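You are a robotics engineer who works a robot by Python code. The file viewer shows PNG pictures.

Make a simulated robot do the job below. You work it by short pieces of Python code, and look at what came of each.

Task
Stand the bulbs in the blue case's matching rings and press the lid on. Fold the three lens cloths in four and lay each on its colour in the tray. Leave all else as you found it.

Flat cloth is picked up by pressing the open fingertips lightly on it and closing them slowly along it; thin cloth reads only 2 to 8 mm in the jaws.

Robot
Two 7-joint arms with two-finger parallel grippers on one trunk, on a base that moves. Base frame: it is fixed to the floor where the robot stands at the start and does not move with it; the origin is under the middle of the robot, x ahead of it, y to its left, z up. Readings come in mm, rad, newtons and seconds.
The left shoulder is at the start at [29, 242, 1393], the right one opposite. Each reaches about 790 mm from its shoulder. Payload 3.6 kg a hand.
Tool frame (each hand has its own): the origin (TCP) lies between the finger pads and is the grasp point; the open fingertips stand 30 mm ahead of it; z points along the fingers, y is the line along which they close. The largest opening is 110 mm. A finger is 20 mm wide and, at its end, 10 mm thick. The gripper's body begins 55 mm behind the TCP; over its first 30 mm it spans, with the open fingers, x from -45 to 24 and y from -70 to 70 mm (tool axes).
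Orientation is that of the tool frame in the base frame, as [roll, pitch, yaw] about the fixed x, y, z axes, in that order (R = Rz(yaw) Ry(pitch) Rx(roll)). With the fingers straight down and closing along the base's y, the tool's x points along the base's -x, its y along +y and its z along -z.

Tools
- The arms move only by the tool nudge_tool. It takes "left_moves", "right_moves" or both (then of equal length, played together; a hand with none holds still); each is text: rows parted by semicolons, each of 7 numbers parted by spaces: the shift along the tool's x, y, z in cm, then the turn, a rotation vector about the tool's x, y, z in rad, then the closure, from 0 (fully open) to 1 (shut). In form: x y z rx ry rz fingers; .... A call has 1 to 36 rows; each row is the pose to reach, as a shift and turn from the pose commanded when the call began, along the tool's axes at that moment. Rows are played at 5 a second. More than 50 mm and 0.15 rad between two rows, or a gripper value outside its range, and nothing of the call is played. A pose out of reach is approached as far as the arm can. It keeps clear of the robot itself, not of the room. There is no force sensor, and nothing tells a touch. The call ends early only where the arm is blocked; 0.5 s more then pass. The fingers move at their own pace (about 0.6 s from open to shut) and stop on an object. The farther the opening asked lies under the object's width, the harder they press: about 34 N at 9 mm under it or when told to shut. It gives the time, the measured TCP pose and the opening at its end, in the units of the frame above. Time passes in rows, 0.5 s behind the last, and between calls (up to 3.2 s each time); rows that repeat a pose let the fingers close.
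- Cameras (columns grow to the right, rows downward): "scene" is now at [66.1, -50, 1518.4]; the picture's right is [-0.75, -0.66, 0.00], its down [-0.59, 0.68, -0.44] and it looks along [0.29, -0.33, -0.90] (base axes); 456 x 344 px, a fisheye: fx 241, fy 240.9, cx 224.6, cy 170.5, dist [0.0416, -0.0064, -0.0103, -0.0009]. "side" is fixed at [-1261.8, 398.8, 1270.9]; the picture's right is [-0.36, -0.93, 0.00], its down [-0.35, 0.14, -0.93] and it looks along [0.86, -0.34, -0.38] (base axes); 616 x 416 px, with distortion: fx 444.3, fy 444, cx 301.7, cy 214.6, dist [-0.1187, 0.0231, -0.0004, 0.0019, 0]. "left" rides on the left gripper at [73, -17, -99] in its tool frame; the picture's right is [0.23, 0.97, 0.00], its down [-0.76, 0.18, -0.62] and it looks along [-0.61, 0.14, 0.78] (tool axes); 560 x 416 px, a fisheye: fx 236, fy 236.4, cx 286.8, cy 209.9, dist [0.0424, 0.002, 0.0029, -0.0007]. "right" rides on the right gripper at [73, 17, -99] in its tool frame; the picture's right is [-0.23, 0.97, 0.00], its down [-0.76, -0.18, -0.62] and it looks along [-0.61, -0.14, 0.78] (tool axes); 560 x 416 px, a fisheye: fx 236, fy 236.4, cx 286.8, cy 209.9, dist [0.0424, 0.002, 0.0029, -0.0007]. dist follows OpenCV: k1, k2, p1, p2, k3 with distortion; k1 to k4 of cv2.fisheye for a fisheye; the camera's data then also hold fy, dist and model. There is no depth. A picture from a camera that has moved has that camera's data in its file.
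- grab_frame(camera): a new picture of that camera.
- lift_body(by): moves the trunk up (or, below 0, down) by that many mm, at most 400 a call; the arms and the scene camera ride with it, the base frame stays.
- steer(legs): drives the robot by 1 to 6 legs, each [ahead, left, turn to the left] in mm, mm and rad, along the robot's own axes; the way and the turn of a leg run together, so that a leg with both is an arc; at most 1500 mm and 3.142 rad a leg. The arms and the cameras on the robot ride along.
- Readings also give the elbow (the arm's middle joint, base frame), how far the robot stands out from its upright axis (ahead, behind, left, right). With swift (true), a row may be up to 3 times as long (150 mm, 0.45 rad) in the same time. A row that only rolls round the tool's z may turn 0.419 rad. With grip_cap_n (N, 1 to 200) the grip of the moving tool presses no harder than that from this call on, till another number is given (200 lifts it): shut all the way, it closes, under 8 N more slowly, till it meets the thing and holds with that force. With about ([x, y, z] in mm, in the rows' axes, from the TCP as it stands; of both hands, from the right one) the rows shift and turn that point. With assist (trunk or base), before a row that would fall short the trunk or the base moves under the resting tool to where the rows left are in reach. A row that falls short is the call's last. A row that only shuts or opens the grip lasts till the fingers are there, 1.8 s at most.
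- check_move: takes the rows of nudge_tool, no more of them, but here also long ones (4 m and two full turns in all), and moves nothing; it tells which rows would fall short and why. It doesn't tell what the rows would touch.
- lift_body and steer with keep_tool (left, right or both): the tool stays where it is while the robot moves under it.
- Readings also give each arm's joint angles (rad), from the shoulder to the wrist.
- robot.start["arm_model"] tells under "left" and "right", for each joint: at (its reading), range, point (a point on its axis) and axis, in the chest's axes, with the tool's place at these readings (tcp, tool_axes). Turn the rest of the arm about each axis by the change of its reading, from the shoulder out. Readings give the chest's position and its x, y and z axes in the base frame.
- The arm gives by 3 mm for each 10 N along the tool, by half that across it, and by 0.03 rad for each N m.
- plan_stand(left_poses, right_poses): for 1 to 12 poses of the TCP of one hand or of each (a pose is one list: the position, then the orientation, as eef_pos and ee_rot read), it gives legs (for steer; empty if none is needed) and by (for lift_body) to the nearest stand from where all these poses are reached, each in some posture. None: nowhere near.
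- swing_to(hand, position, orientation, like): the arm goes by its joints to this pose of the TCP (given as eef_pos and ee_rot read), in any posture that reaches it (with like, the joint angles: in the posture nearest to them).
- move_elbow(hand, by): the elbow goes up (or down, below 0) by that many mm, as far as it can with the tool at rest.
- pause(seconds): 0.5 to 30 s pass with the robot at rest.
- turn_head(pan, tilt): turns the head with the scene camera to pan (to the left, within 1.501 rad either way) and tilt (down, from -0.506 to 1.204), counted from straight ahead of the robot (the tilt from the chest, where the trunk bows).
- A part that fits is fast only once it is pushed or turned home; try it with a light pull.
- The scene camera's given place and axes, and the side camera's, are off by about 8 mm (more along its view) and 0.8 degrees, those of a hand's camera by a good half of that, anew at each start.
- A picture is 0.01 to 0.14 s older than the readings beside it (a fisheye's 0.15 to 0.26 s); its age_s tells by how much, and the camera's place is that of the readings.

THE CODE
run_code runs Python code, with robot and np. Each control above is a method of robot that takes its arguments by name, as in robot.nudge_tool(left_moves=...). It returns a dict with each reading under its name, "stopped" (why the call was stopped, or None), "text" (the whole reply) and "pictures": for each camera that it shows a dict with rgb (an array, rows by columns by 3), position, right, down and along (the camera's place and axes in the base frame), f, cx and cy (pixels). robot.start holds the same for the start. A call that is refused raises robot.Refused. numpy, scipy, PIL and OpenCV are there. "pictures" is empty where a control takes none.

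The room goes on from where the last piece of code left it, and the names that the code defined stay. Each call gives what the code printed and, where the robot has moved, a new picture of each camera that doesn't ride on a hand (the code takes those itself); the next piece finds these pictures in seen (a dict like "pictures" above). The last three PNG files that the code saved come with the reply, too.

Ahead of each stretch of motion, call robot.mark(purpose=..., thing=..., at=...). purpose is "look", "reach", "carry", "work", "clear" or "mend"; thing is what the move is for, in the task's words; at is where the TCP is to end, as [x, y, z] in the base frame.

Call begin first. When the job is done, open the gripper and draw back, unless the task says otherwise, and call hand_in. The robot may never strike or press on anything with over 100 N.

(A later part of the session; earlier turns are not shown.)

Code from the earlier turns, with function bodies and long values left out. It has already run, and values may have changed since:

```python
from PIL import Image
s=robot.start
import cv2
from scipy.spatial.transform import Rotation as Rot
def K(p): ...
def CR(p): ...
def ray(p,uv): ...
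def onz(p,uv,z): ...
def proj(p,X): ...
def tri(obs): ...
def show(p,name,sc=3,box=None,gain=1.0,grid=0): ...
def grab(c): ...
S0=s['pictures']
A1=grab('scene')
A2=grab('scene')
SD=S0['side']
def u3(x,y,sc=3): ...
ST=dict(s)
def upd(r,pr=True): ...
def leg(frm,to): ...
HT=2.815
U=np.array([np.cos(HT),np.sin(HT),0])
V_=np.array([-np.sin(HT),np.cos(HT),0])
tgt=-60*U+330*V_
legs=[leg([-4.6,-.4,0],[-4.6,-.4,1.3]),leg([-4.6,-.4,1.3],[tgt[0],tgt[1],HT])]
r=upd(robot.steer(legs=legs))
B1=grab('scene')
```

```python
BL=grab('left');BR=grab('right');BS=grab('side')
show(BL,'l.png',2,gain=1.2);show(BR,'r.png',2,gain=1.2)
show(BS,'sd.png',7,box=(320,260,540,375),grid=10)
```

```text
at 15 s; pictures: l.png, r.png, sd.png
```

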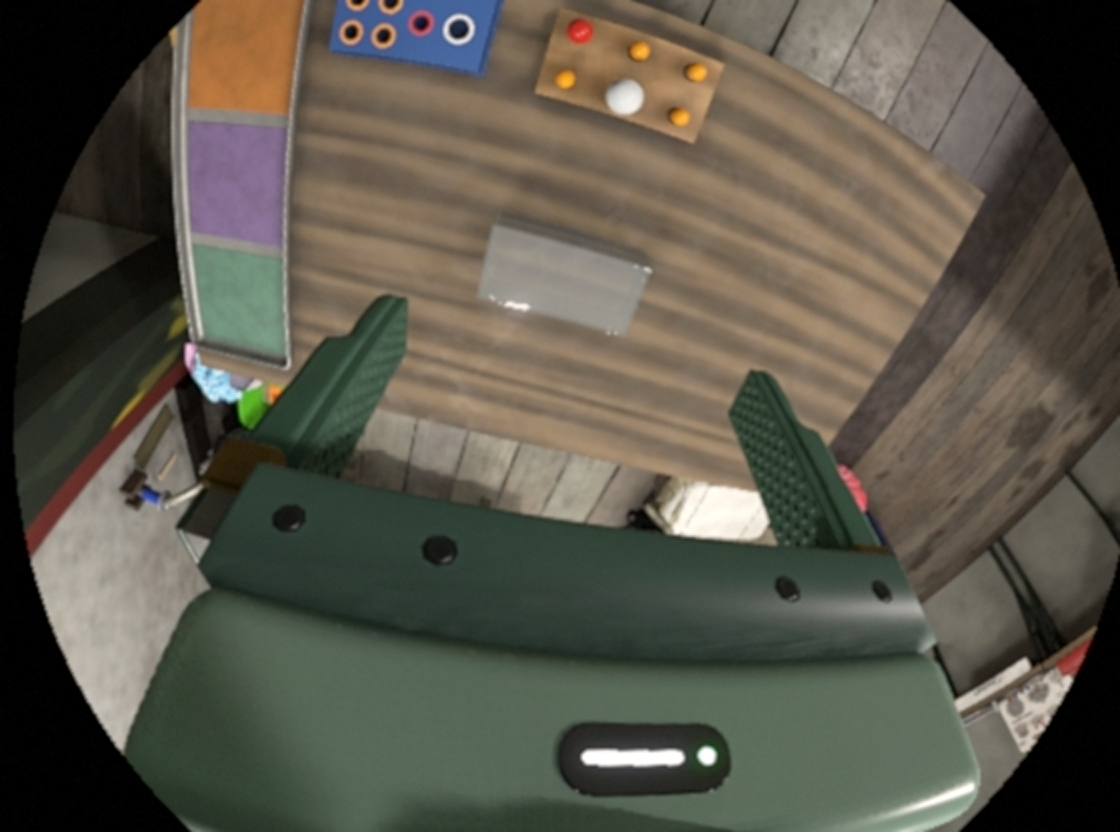

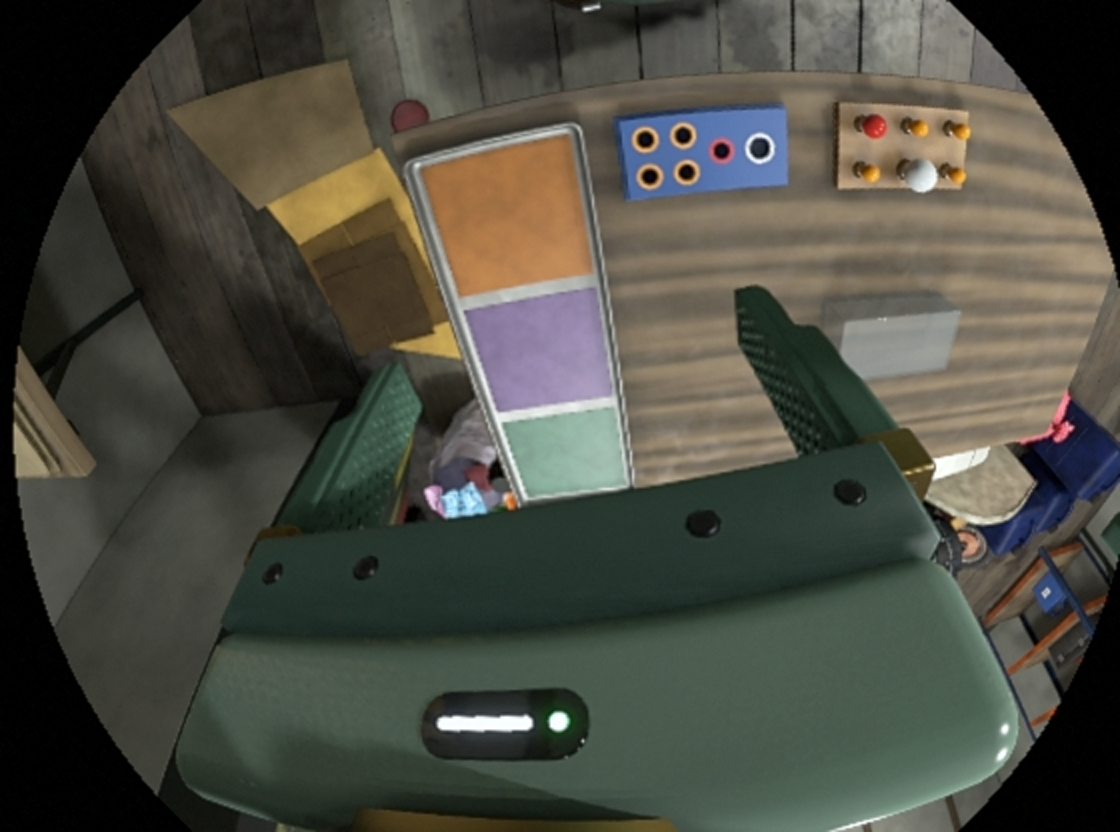

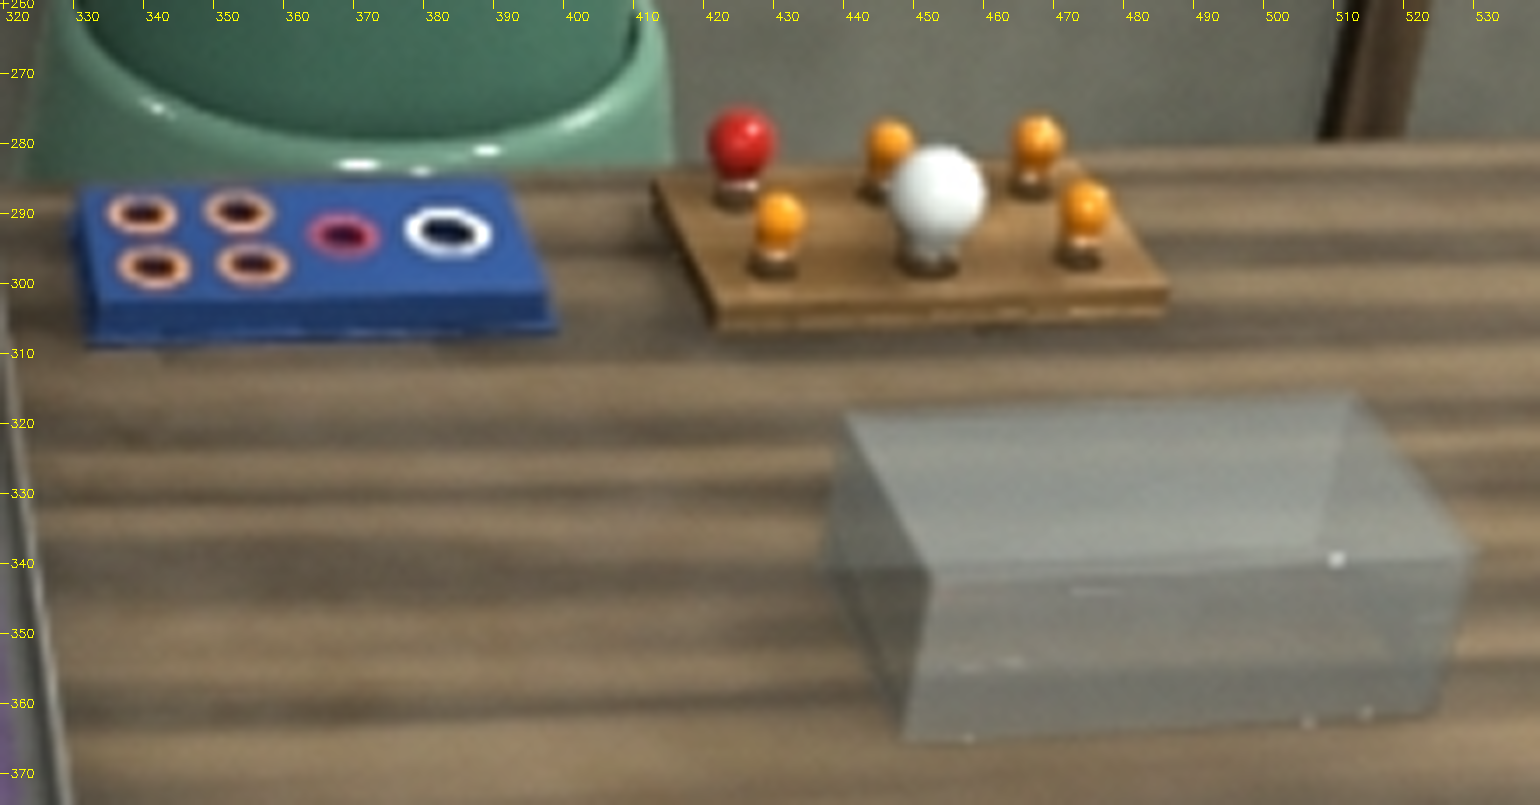

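```python
def uz(x,y,sc,box): return ((x+.5)/sc-.5+box[0],(y+.5)/sc-.5+box[1])
bs=lambda x,y:(BS,uz(x,y,7,(320,260)))
bl=lambda x,y:(BL,u3(x,y,2)); br=lambda x,y:(BR,u3(x,y,2)); b1=lambda x,y:(B1,u3(x,y,3))
obs={'red':[bs(741,141),bl(580,31),br(874,126),b1(629,797)],
'o_nm':[bs(889,145),bl(639,51),br(919,128),b1(583,797)],
'o_nl':[bs(1037,140),bl(697,72),br(962,131),b1(537,795)],
'o_fr':[bs(780,217),bl(565,79),br(870,173),b1(632,763)],
'white':[bs(938,192),bl(624,96),br(921,176),b1(584,756)],
'o_fl':[bs(1086,206),bl(680,117),br(957,176),b1(541,758)],
'Rw':[bs(448,231),bl(458,29),br(760,148),b1(722,787)],
'Rr':[bs(343,235),bl(422,22),br(722,151),b1(753,788)],
'R_nl':[bs(239,211),br(683,135),b1(783,801)],
'R_nr':[bs(142,213),br(645,139),b1(811,800)],
'R_fl':[bs(253,263),bl(384,36),br(686,172),b1(781,774)],
'R_fr':[bs(154,266),bl(351,32),br(650,176),b1(808,773)],
'lid_fr':[bs(931,574),bl(479,294),b1(662,593)],
'lid_fl':[bs(1477,547),bl(625,334),br(947,370),b1(544,592)],
'lid_nl':[bs(1354,393),bl(652,268),br(961,309),b1(538,642)],
'lid_nr':[bs(846,409),bl(495,224),br(843,321),b1(662,643)],
}
def T(X): X=np.asarray(X,float); return np.stack([X@U,X@V_,X[...,2]],-1)
def W(u,v,z): return u*U+v*V_+np.array([0,0,z])
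for k,o in obs.items():
    X,e=tri(o); print(k,T(X),np.round(e,1), T(tri([a for a in o if a[0] is BL or a[0] is BR])[0]) if sum(a[0] is BL or a[0] is BR for a in o)==2 else '')
print(T(tri([bs(903,741)])[0]) if 0 else '')
print('tablecorner',T(tri([bl(984,196),(SD,u3(1795,830)),b1(258,803)])[0]), T(tri([br(391,135),(SD,u3(748,862))])[0]))
```

```text
red [339.221 396.126 675.327] [3.9 4.  4.9 2.3] [340.447 398.354 662.521]
o_nm [339.363 454.189 671.189] [4.1 5.1 4.3 2.5] [341.276 458.419 658.064]
o_nl [338.996 512.971 671.166] [3.9 5.6 3.7 2.6] [341.048 519.485 657.873]
o_fr [387.435 395.677 671.803] [4.  4.6 4.8 2.6] [390.397 397.938 658.886]
white [388.582 454.28  681.432] [3.4 3.1 4.8 2.9] [390.554 457.247 669.65 ]
o_fl [388.447 512.242 672.391] [3.9 5.2 4.5 2.5] [391.699 518.79  658.108]
Rw [362.082 280.458 655.38 ] [3.3 3.4 4.8 3. ] [363.651 279.36  643.712]
Rr [361.459 241.707 654.705] [3.2 3.2 4.8 2.6] [363.239 240.202 642.98 ]
R_nl [342.131 204.345 656.43 ] [2.3 4.5 2.6] 
R_nr [342.226 168.331 657.02 ] [2.1 4.7 3. ] 
R_fl [379.912 205.033 655.458] [3.5 4.1 5.6 2.7] [382.236 202.145 640.848]
R_fr [379.938 169.295 656.224] [2.8 3.2 5.3 3.3] [381.7   165.394 643.502]
lid_fr [624.677 365.937 704.051] [3.6 2.7 1.4] 
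lid_fl [626.257 532.644 701.658] [2.5 3.8 3.5 2.4] [634.129 538.425 691.101]
lid_nl [543.967 533.218 698.271] [2.7 5.4 5.2 0.5] [551.378 542.49  681.66 ]
lid_nr [544.07  364.184 700.68 ] [3.5 5.6 6.9 2.2] [551.435 367.869 681.463]

tablecorner [295.596 929.612 641.547] [287.623 -71.856 641.747]
at 15 s; pictures: none, as the robot has not moved
```

```python
def pose(h,r=None):
    r=r or ST
    return np.array(r[h+'_eef_pos'],float),Rot.from_euler('xyz',r[h+'_ee_rot']).as_matrix()
def tips(h,w=None,r=None):
    p,R=pose(h,r); w=w if w is not None else (r or ST)[h+'_grip_width']
    L=np.array([[x,sg*(w/2+t),30] for sg in(-1,1) for x in (10,-10) for t in (0,10)])
    return p+L@R.T
def showpts(p,name,sc,box,pts=None,gain=1.2,grid=10,lines=None):
    show(p,name,sc,box,gain,grid)
    im=np.array(Image.open(name))
    if pts is not None:
        for i,q in enumerate(proj(p,pts)):
            c=(int(round((q[0]-box[0]+.5)*sc-.5)),int(round((q[1]-box[1]+.5)*sc-.5)))
            cv2.drawMarker(im,c,(255,0,255),cv2.MARKER_CROSS,7,1)
    for L in lines or []:
        L=np.asarray(L,float); P=np.concatenate([np.linspace(L[i],L[i+1],12) for i in range(len(L)-1)])
        q=(proj(p,P)-np.array(box[:2])+.5)*sc-.5
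        cv2.polylines(im,[np.round(q*16).astype(np.int32)],False,(255,0,255),1,cv2.LINE_AA,4)
    Image.fromarray(im).save(name)
showpts(BL,'l.png',6,(160,130,420,240),tips('left'),gain=1.6)
showpts(BR,'r.png',6,(160,130,420,240),tips('right'),gain=1.6)
showpts(BS,'sd.png',6,(270,90,530,185),np.r_[tips('left'),tips('right')],gain=1.4)
print(proj(BL,tips('left')),proj(BR,tips('right')))
print(T(onz(B1,[u3(640,905),u3(405,900),u3(860,918)],0)))
```

```text
[[200.711 147.686]
 [185.276 145.255]
 [199.796 175.644]
 [185.382 173.165]
 [370.834 182.415]
 [383.534 185.6  ]
 [359.171 205.829]
 [371.396 208.355]] [[203.23  182.331]
 [190.59  185.504]
 [214.784 205.642]
 [202.616 208.165]
 [372.348 147.725]
 [387.681 145.298]
 [373.315 175.519]
 [387.643 173.047]]
[[326.994 413.018   0.   ]
 [293.262 910.619   0.   ]
 [293.933 -39.206   0.   ]]
at 15 s; pictures: l.png, r.png, sd.png
```

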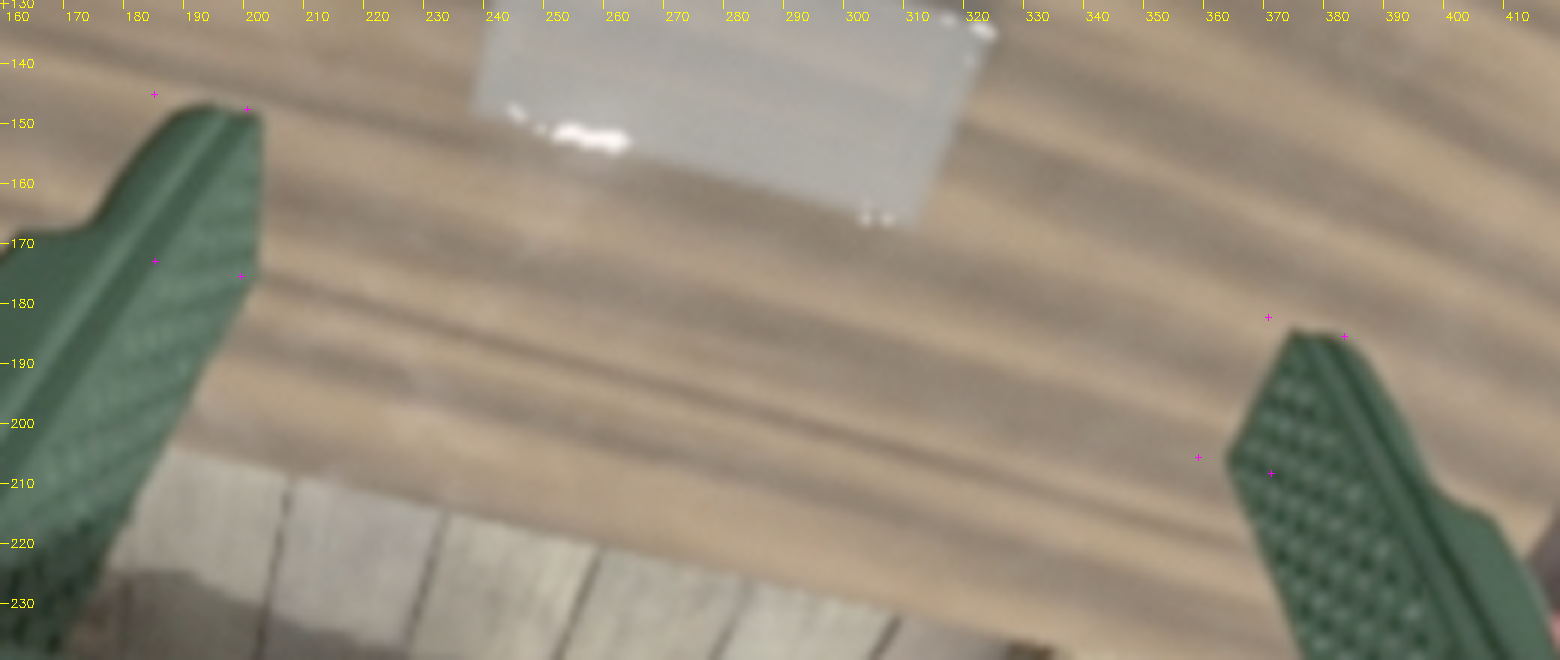

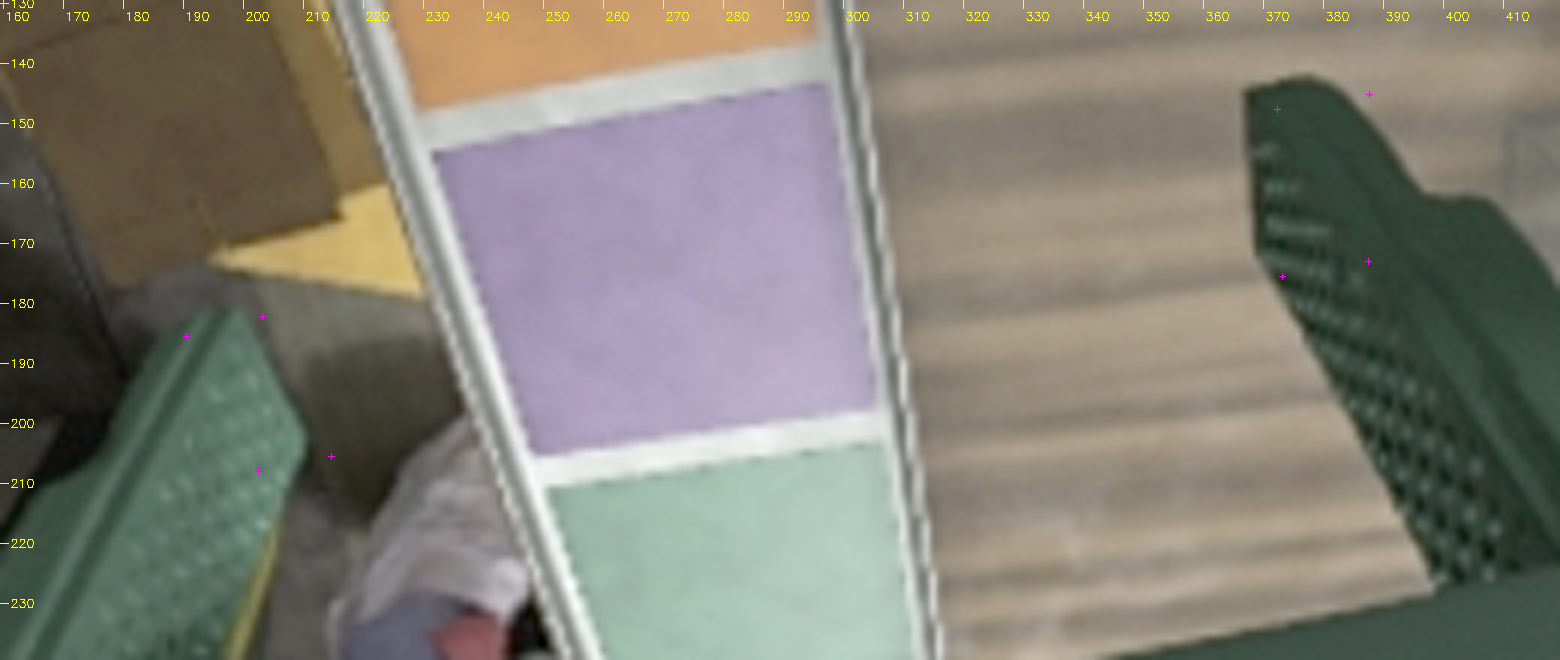

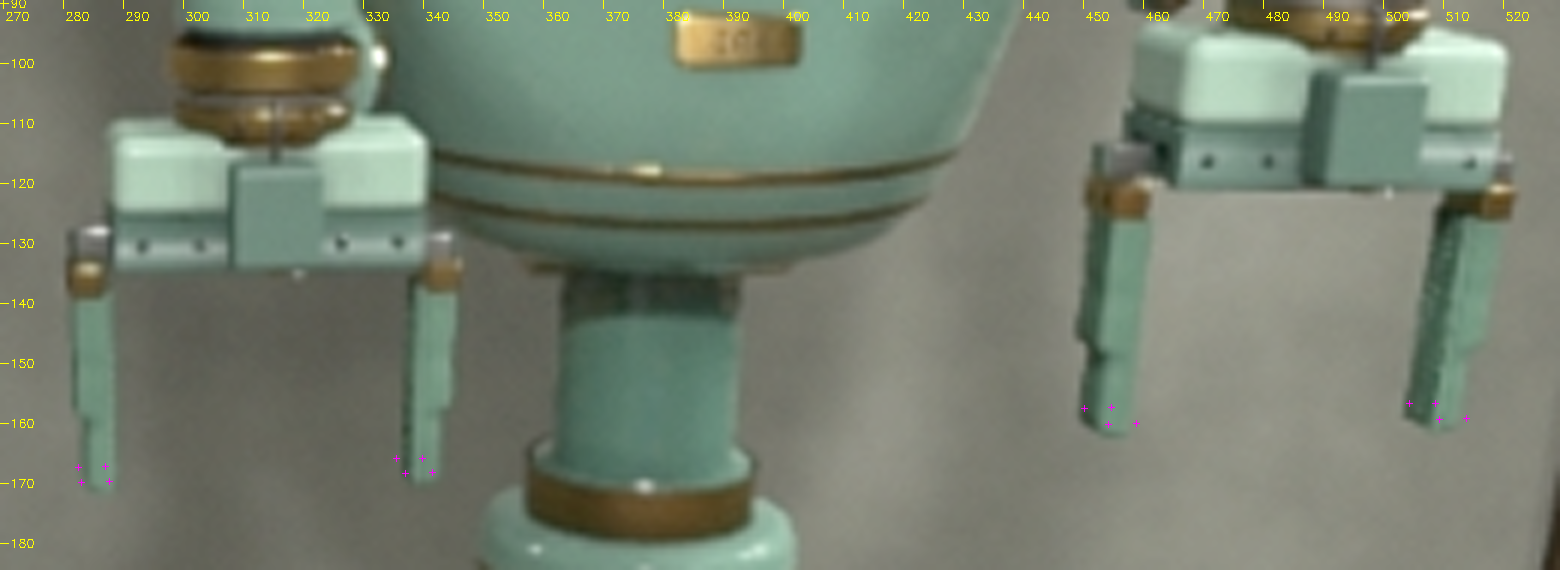

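```python
from scipy.optimize import least_squares
CAMS=['left','right','scene','side']
DEL={c:np.zeros(6) for c in CAMS}
for p,c in [(BL,'left'),(BR,'right'),(BS,'side'),(SD,'side'),(B1,'scene'),(A1,'scene'),(A2,'scene'),(S0['left'],'left'),(S0['right'],'right')]: p['cam']=c
def grab(c):
    r=robot.grab_frame(camera=c); p=r['pictures'][c]; p['cam']=c; p['st']=dict(ST); return p
def fix(p,D=None):
    d=(D or DEL)[p['cam']]; R=CR(p); q=dict(p)
    # orthonormalise
    u_,_,vt=np.linalg.svd(R); R=u_@vt
    q['position']=np.asarray(p['position'])+R@d[:3]; R2=R@Rot.from_rotvec(d[3:]).as_matrix()
    q['right'],q['down'],q['along']=R2.T; return q
OBS=[] # (pic,uv,name or fixed X,sigma)
for k,o in obs.items():
    for p,uv in o: OBS.append((p,np.array(uv),k,1.0 if k.startswith('lid') else 0.4))
tl=tips('left');tr=tips('right')
for i,uv in zip((0,2,4,6),[(203,148.3),(202.5,176),(375,184.3),(363.7,206.3)]): OBS.append((BL,np.array(uv),tl[i],0.7))
for i,uv in zip((0,2,4,6),[(198.6,181),(210.6,203),(366.8,144.3),(369,172)]): OBS.append((BR,np.array(uv),tr[i],0.7))
# side: tip ends (centre of near bottom edge)
for X,uv in [((tr[2]+tr[3])/2,(286,171.2)),((tr[6]+tr[7])/2,(340,170)),((tl[2]+tl[3])/2,(455.3,162)),((tl[6]+tl[7])/2,(510,161.2))]: OBS.append((BS,np.array(uv),X,1.0))
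PT={}
def bundle(verbose=True,extra=None):
    names=sorted({o[2] for o in OBS if isinstance(o[2],str)})
    x0=[np.concatenate([DEL[c] for c in CAMS])]
    for n in names:
        x0.append(PT[n] if n in PT else tri([(fix(o[0]),o[1]) for o in OBS if isinstance(o[2],str) and o[2]==n])[0])
    x0=np.concatenate(x0)
    pics={}
    for i,o in enumerate(OBS): pics.setdefault(id(o[0]),[]).append(i)
    def res(x):
        D={c:x[6*i:6*i+6] for i,c in enumerate(CAMS)}; P={n:x[24+3*i:27+3*i] for i,n in enumerate(names)}
        out=np.zeros((len(OBS),2))
        for idx in pics.values():
            q=fix(OBS[idx[0]][0],D)
            X=np.array([P[OBS[i][2]] if isinstance(OBS[i][2],str) else OBS[i][2] for i in idx])
            out[idx]=(proj(q,X)-np.array([OBS[i][1] for i in idx]))/np.array([OBS[i][3] for i in idx])[:,None]
        pr=[]
        for c in CAMS:
            k=0.55 if c in('left','right') else 1
            pr+=list(D[c][:3]/(k*np.array([5,5,8])))+list(D[c][3:]/(k*0.009))
        return np.r_[out.ravel(),pr,extra(P) if extra else []]
    sol=least_squares(res,x0,x_scale=np.r_[np.tile([1,1,1,.002,.002,.002],4),np.ones(3*len(names))],loss='soft_l1',f_scale=2)
    x=sol.x
    for i,c in enumerate(CAMS): DEL[c]=x[6*i:6*i+6]
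    for i,n in enumerate(names): PT[n]=x[24+3*i:27+3*i]
    if verbose:
        for c in CAMS: print(c,DEL[c][:3],np.degrees(DEL[c][3:]))
        for n in names: print(n,T(PT[n]))
        e=sol.fun[:2*len(OBS)].reshape(-1,2); print('rms',np.sqrt((e**2).mean()))
        for o,ee in zip(OBS,e):
            if np.abs(ee).max()>2.2: print('  big',o[0]['cam'],o[2],ee*o[3])
bundle()
```

```text
left [-1.826  0.074  1.379] [ 0.326 -0.181 -0.102]
right [ 2.594  1.59  -0.044] [-0.073  0.188  0.348]
scene [ 1.054 -2.996  0.728] [0.124 0.232 0.247]
side [-0.335 -4.246 -9.191] [-0.168 -0.064  0.126]
R_fl [382.004 204.409 658.862]
R_fr [381.749 168.622 659.51 ]
R_nl [345.717 204.577 659.04 ]
R_nr [345.455 168.493 659.264]
Rr [363.848 241.138 658.725]
Rw [364.48  279.482 659.547]
lid_fl [628.738 531.231 703.961]
lid_fr [625.231 363.867 702.73 ]
lid_nl [546.145 532.44  700.825]
lid_nr [544.85  363.952 702.71 ]
o_fl [391.76  510.281 676.929]
o_fr [390.369 394.264 676.249]
o_nl [342.85  511.05  676.118]
o_nm [342.918 452.439 676.017]
red [342.185 394.661 679.758]
white [391.177 452.241 685.708]
rms 0.5235245870817455
at 15 s; pictures: none, as the robot has not moved
```

```python
from scipy.spatial.transform import Slerp
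def RD(yaw,tilt=0.,lean=0.,H=None):
    # fingers down; yaw about z counted from the table heading; tilt>0 leans the fingertips outward (toward tool -x); lean about tool x
    H=HT if H is None else H
    R=Rot.from_euler('z',H+yaw).as_matrix()@np.diag([-1.,1,-1])
    return R@Rot.from_euler('y',-tilt).as_matrix()@Rot.from_euler('x',lean).as_matrix()
def eul(R): return [float(a) for a in Rot.from_matrix(R).as_euler('xyz')]
GR={'left':110.,'right':110.}
def path(h,wps,start=None,n=None):
    """wps: list of dict(p,R,w,v(mm/row),blend). returns list of (p,R,w)"""
    p0,R0=start if start is not None else pose(h)
    P=[p0];Rs=[R0];Ws=[GR[h]];Tm=[0.]
    for q in wps:
        p=np.asarray(q.get('p',P[-1]),float);R=q.get('R',Rs[-1]);w=q.get('w',Ws[-1])
        ang=np.linalg.norm(Rot.from_matrix(Rs[-1].T@R).as_rotvec())
        dt=max(np.linalg.norm(p-P[-1])/q.get('v',40.),ang/q.get('om',0.12),q.get('t',0.3))
        P.append(p);Rs.append(R);Ws.append(w);Tm.append(Tm[-1]+dt)
    P=np.array(P);Tm=np.array(Tm)
    rv=np.array([Rot.from_matrix(R0.T@R).as_rotvec() for R in Rs])
    Y=np.c_[P,rv,Ws]
    sm=wps[0].get('sm',1.6)
    tot=Tm[-1]+sm; N=n or max(1,int(np.ceil(tot-1e-6)))
    out=[]
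    for i in range(1,N+1):
        t=i*tot/N; ts=np.linspace(t-sm,t,21)
        y=np.array([np.interp(ts,Tm,Y[:,j]).mean() for j in range(7)])
        if i==N: y=Y[-1]
        out.append((y[:3],R0@Rot.from_rotvec(y[3:6]).as_matrix(),y[6]))
    return out
def rows(h,pts,start=None):
    p0,R0=start if start is not None else pose(h); o=[]
    for p,R,w in pts:
        d=R0.T@(p-p0)/10; rv=Rot.from_matrix(R0.T@R).as_rotvec()
        o.append(' '.join('%.4f'%a for a in list(d)+list(rv)+[min(1,max(0,1-w/110.))]))
    return '; '.join(o)
CMD={}
def go(left=None,right=None,check=False,cmd=False,pr=True,**kw):
    W_={h:w for h,w in(('left',left),('right',right)) if w}
    st={h:(CMD[h] if cmd else pose(h)) for h in W_}
    pts={h:path(h,w,st[h]) for h,w in W_.items()}
    N=max(len(x) for x in pts.values())
    pts={h:path(h,w,st[h],N) for h,w in W_.items()}
    return play(pts,st,check,pr,**kw)
def play(pts,st=None,check=False,pr=True,**kw):
    st=st or {h:pose(h) for h in pts}
    a={h+'_moves':rows(h,pts[h],st[h]) for h in pts}
    if check:
        r=robot.check_move(**a); print(len(list(pts.values())[0]),'rows:',r['text']); return r
    r=robot.nudge_tool(**a,**kw); upd(r,False)
    for h in pts:
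        GR[h]=pts[h][-1][2]; CMD[h]=(pts[h][-1][0],pts[h][-1][1])
        p,R=pose(h)
        if pr: print('t',r['t'],h,'at',T(p),'err',T(p-CMD[h][0]),'roterr',np.degrees(Rot.from_matrix(CMD[h][1].T@R).as_rotvec()),'w',r[h+'_grip_width'],'stop',r['stopped'])
    tail=r['text'].split('head pan, tilt')[-1].split('\n')[1:]
    if any(tail): print('  NOTE',tail)
    return r
def mark(purpose,thing,at): robot.mark(purpose=purpose,thing=thing,at=[float(a) for a in at])
R45=RD(-np.pi/4)
def pl(p,R): return [float(a) for a in p]+eul(R)
print(robot.plan_stand(left_poses=[pl(W(343,511,698),R45),pl(W(382,168,698),R45),pl(W(391,511,760),R45)])['text'])
print(robot.plan_stand(left_poses=[pl(W(585,448,700),RD(-np.pi/2)),pl(W(585,448,780),RD(-np.pi/2)),pl(W(364,225,700),RD(-np.pi/2))])['text'])
```

```text
legs: [[0.0, -75.0, 0.0]]
by: -400.0
legs: []
by: -500.0
at 15 s; pictures: scene, side
```

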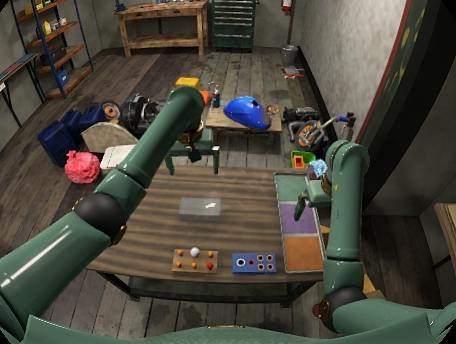

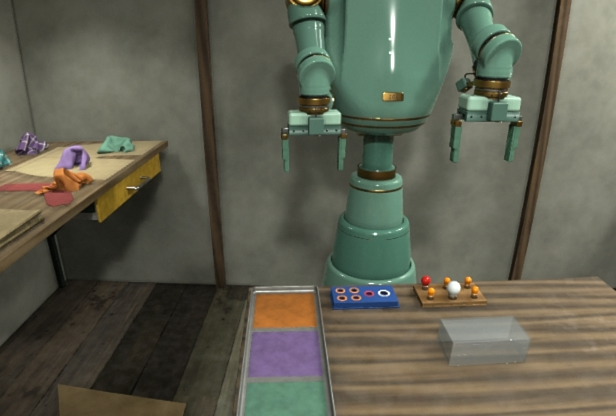

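```python
for yaw in (-np.pi/2,-np.pi/4,0,np.pi/4):
    R=RD(yaw)
    print(yaw,robot.plan_stand(left_poses=[pl(W(343,511,698),R),pl(W(382,168,698),R),pl(W(345,168,698),R),pl(W(391,511,760),R),pl(W(382,168,760),R)])['text'].replace('\n',' '))
R=R45;R9=RD(-np.pi/2)
print(robot.plan_stand(left_poses=[pl(W(343,511,698),R),pl(W(382,168,698),R),pl(W(345,168,698),R),pl(W(391,511,760),R),pl(W(585,448,700),R9),pl(W(585,448,780),R9),pl(W(364,225,700),R9)])['text'])
for v in (168,204,241,280,340,395,450,511):
    print(v,robot.plan_stand(left_poses=[pl(W(364,v,698),R)])['text'].replace('\n',' '))
```

```text
-1.5707963267948966 legs: [[75.0, -75.0, 0.0]] by: -300.0
-0.7853981633974483 legs: [[0.0, -75.0, 0.0]] by: -400.0
0 legs: [[75.0, -75.0, 0.0]] by: -300.0
0.7853981633974483 legs: [[75.0, -75.0, 0.0]] by: -300.0
legs: [[75.0, 0.0, 0.0], [0.0, 0.0, -0.262]]
by: -300.0
168 legs: [] by: -500.0
204 legs: [] by: -400.0
241 legs: [] by: -400.0
280 legs: [] by: -300.0
340 legs: [] by: -300.0
395 legs: [] by: -300.0
450 legs: [] by: -200.0
511 legs: [] by: -200.0
at 15 s; pictures: scene, side
```

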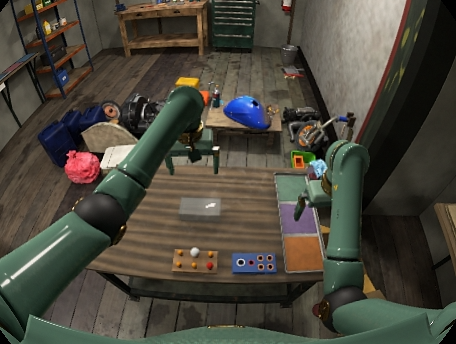

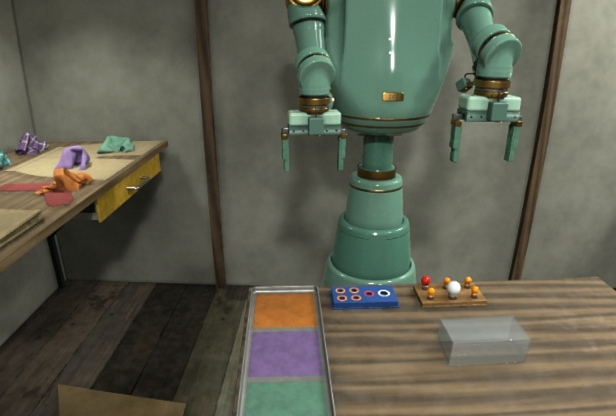

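```python
tgt=W(8,228,0)
mark("reach","red bulb",W(342,395,770))
lg=leg(ST['robot x, y, heading'],[tgt[0],tgt[1],HT]); print(lg)
r=upd(robot.steer(legs=[lg])); print(r['text'].split('head pan')[-1])
r=upd(robot.lift_body(by=-190))
r=upd(robot.lift_body(by=-160,keep_tool='both')); print(r['text'])
print(T(pose('left')[0]),T(pose('right')[0]),T(ST['left_elbow']),T(ST['right_elbow']))
C1=grab('scene');CL=grab('left');CRr=grab('right')
show(C1,'s.png',3,gain=1.2);show(CL,'l.png',2,gain=1.2);show(CRr,'r.png',2,gain=1.2)
```

```text
[66.36054613926648, -108.19753827368443, -0.02400000000000002]
t 16.2 stop None L [-619.7, -115.7, 1073.1] [3.141, 0.0, -0.298] 110.0 R [-399.9, 163.5, 1024.6] [3.141, -0.002, -0.297] 110.1 base [-78.7, -205.3, 2.806]
, tilt: [0.002, 0.852]
t 19.1 stop None L [-619.9, -113.6, 882.8] [-3.14, -0.004, -0.298] 110.0 R [-398.2, 164.1, 820.0] [-3.14, -0.038, -0.3] 110.1 base [-78.6, -205.5, 2.806]
t 19.5 stop None L [-620.4, -113.4, 882.5] [-3.14, -0.004, -0.298] 110.0 R [-398.6, 164.4, 819.6] [-3.14, -0.04, -0.298] 110.1 base [-78.6, -205.5, 2.806]
t: 19.5
left_eef_pos: [-620.4, -113.4, 882.5]
left_ee_rot: [-3.14, -0.004, -0.298]
left_grip_width: 110.0
left_joint angles: [0.792, -0.332, -0.063, 1.29, 0.838, -2.615, 1.271]
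left_elbow: [-380.1, -251.3, 984.8]
right_eef_pos: [-398.6, 164.4, 819.6]
right_ee_rot: [-3.14, -0.04, -0.298]
right_grip_width: 110.1
right_joint angles: [0.367, -0.197, 0.19, 1.84, 1.571, 2.864, 1.546]
right_elbow: [-175.9, 22.7, 908.0]
right hand out of reach, approached as far as the arm can: row 1
trunk travel left (down, up): [-316.0, 447.0]
robot x, y, heading: [-78.6, -205.5, 2.806]
stands out: [597.0, 314.0, 310.0, 319.0]
chest position: [-123.6, -192.2, 1202.8]
chest axes: [[-0.9372, 0.3221, -0.1334], [-0.325, -0.9457, 0.0001], [-0.1262, 0.0434, 0.9911]]
head pan, tilt: [0.002, 0.852]
[551.226 306.441 882.5  ] [430.273 -27.832 819.6  ] [279.387 359.959 984.8  ] [173.885  34.932 908.   ]
at 20 s; pictures: scene, side, s.png, l.png, r.png
```

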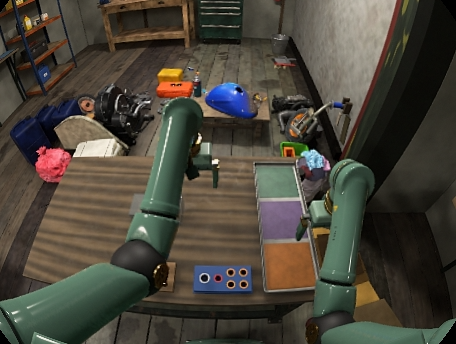

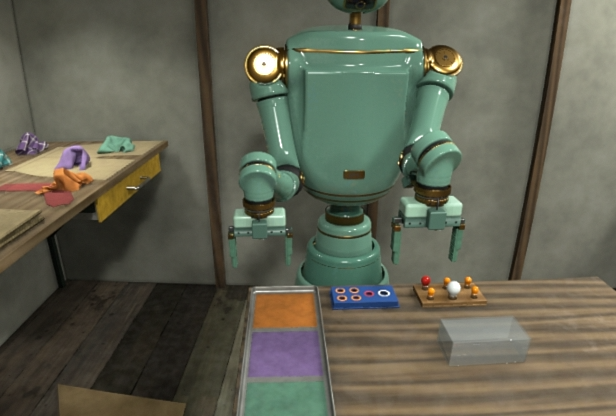

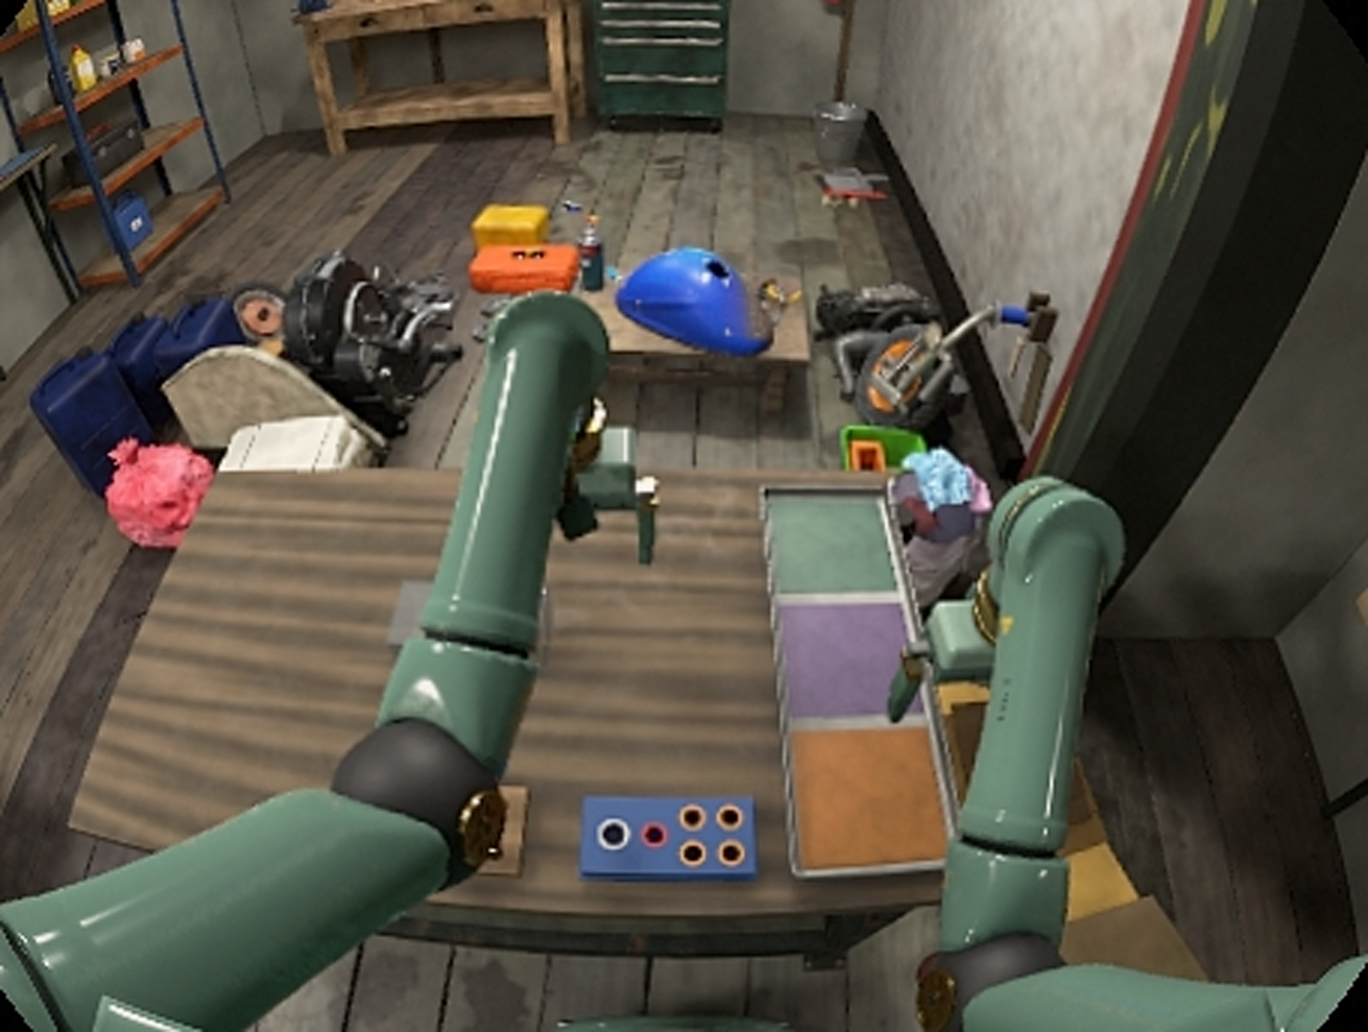

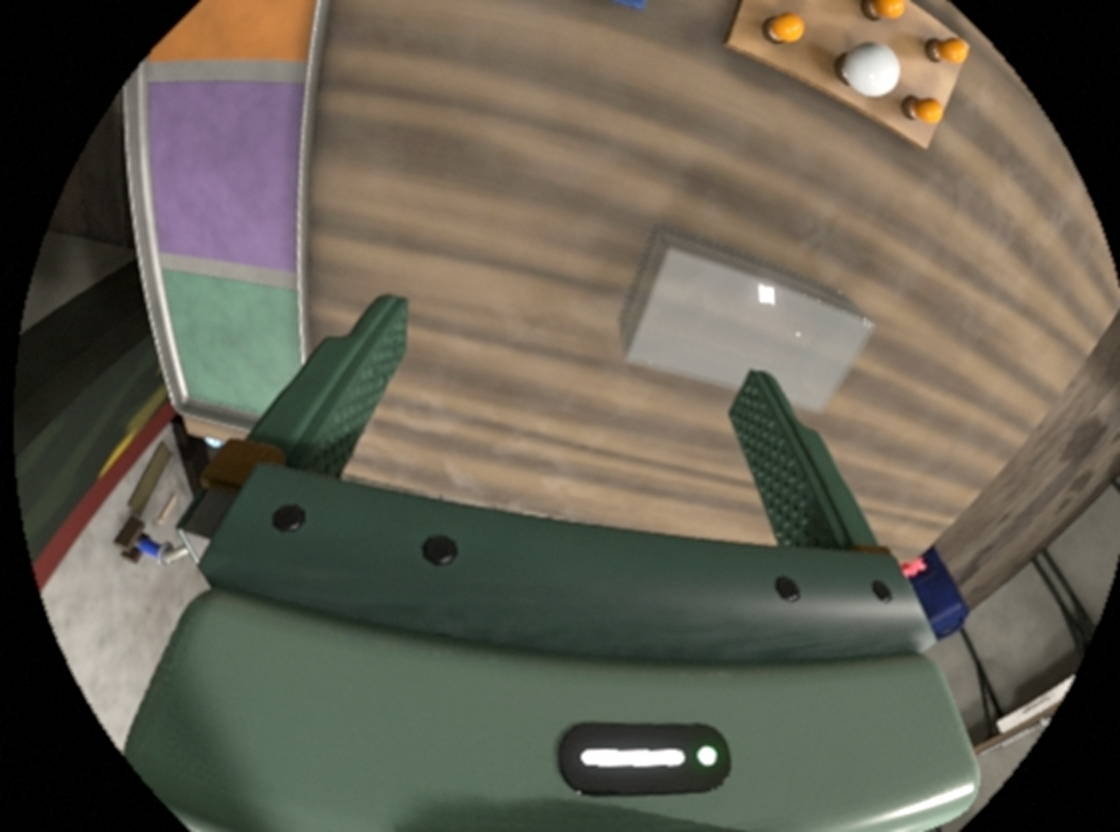

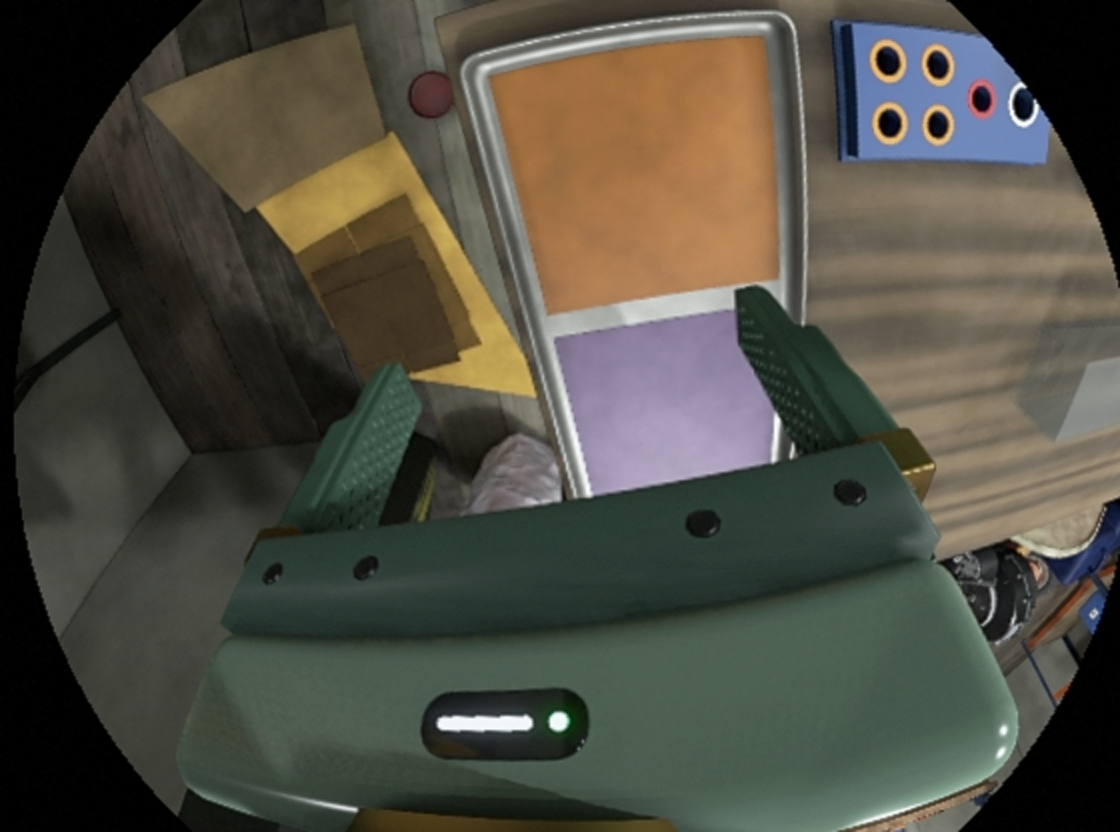

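```python
pr_=PT['red']
go(left=[dict(p=W(400,380,850),R=RD(-0.5),w=60),dict(p=pr_+[0,0,75],R=R45,w=40)],check=True)
def chk(h,poses):
    r=robot.check_move(**{h+'_moves':rows(h,[(p,R,60) for p,R in poses])}); print(r['text'])
chk('left',[(pr_+[0,0,75],R45),(pr_+[0,0,20],R45),(W(364,241,740),R45),(W(364,241,695),R45),(W(391,510,740),R45),(W(391,510,695),R45),(W(382,168,740),R45),(W(382,168,695),R45),(W(343,511,740),R45),(W(343,511,695),R45),(W(345,168,695),R45)])
chk('left',[(W(585,448,780),R9),(W(585,448,705),R9),(W(364,225,780),R9),(W(364,225,700),R9)])
```

```text
9 rows: every row is in reach
every row is in reach
every row is in reach
at 20 s; pictures: scene, side
```

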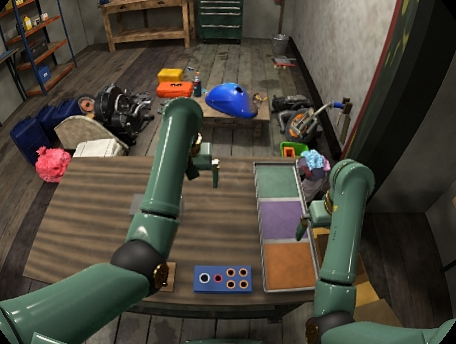

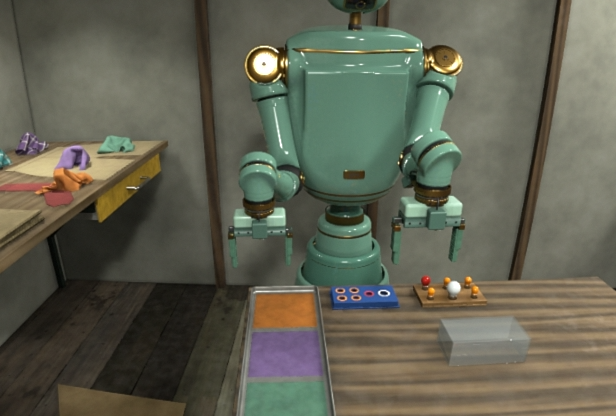

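```python
mark("reach","red bulb",pr_+[0,0,75])
go(left=[dict(p=W(400,380,850),R=RD(-0.5),w=60),dict(p=pr_+[0,0,75],R=R45,w=40)])
print(T(ST['left_elbow']),ST['left_joint angles'],ST['chest position'])
D1=grab('left');show(D1,'l.png',3,gain=1.2,grid=20)
```

```text
t 23.2 left at [340.685 396.56  752.6  ] err [-1.5    1.898 -2.158] roterr [-0.263 -0.115  0.115] w 40.2 stop None
[175.971 635.971 956.   ] [0.449, 0.653, -0.969, 2.004, 1.264, -1.974, 0.878] [-124.3, -192.7, 1202.5]
at 23 s; pictures: scene, side, l.png
```

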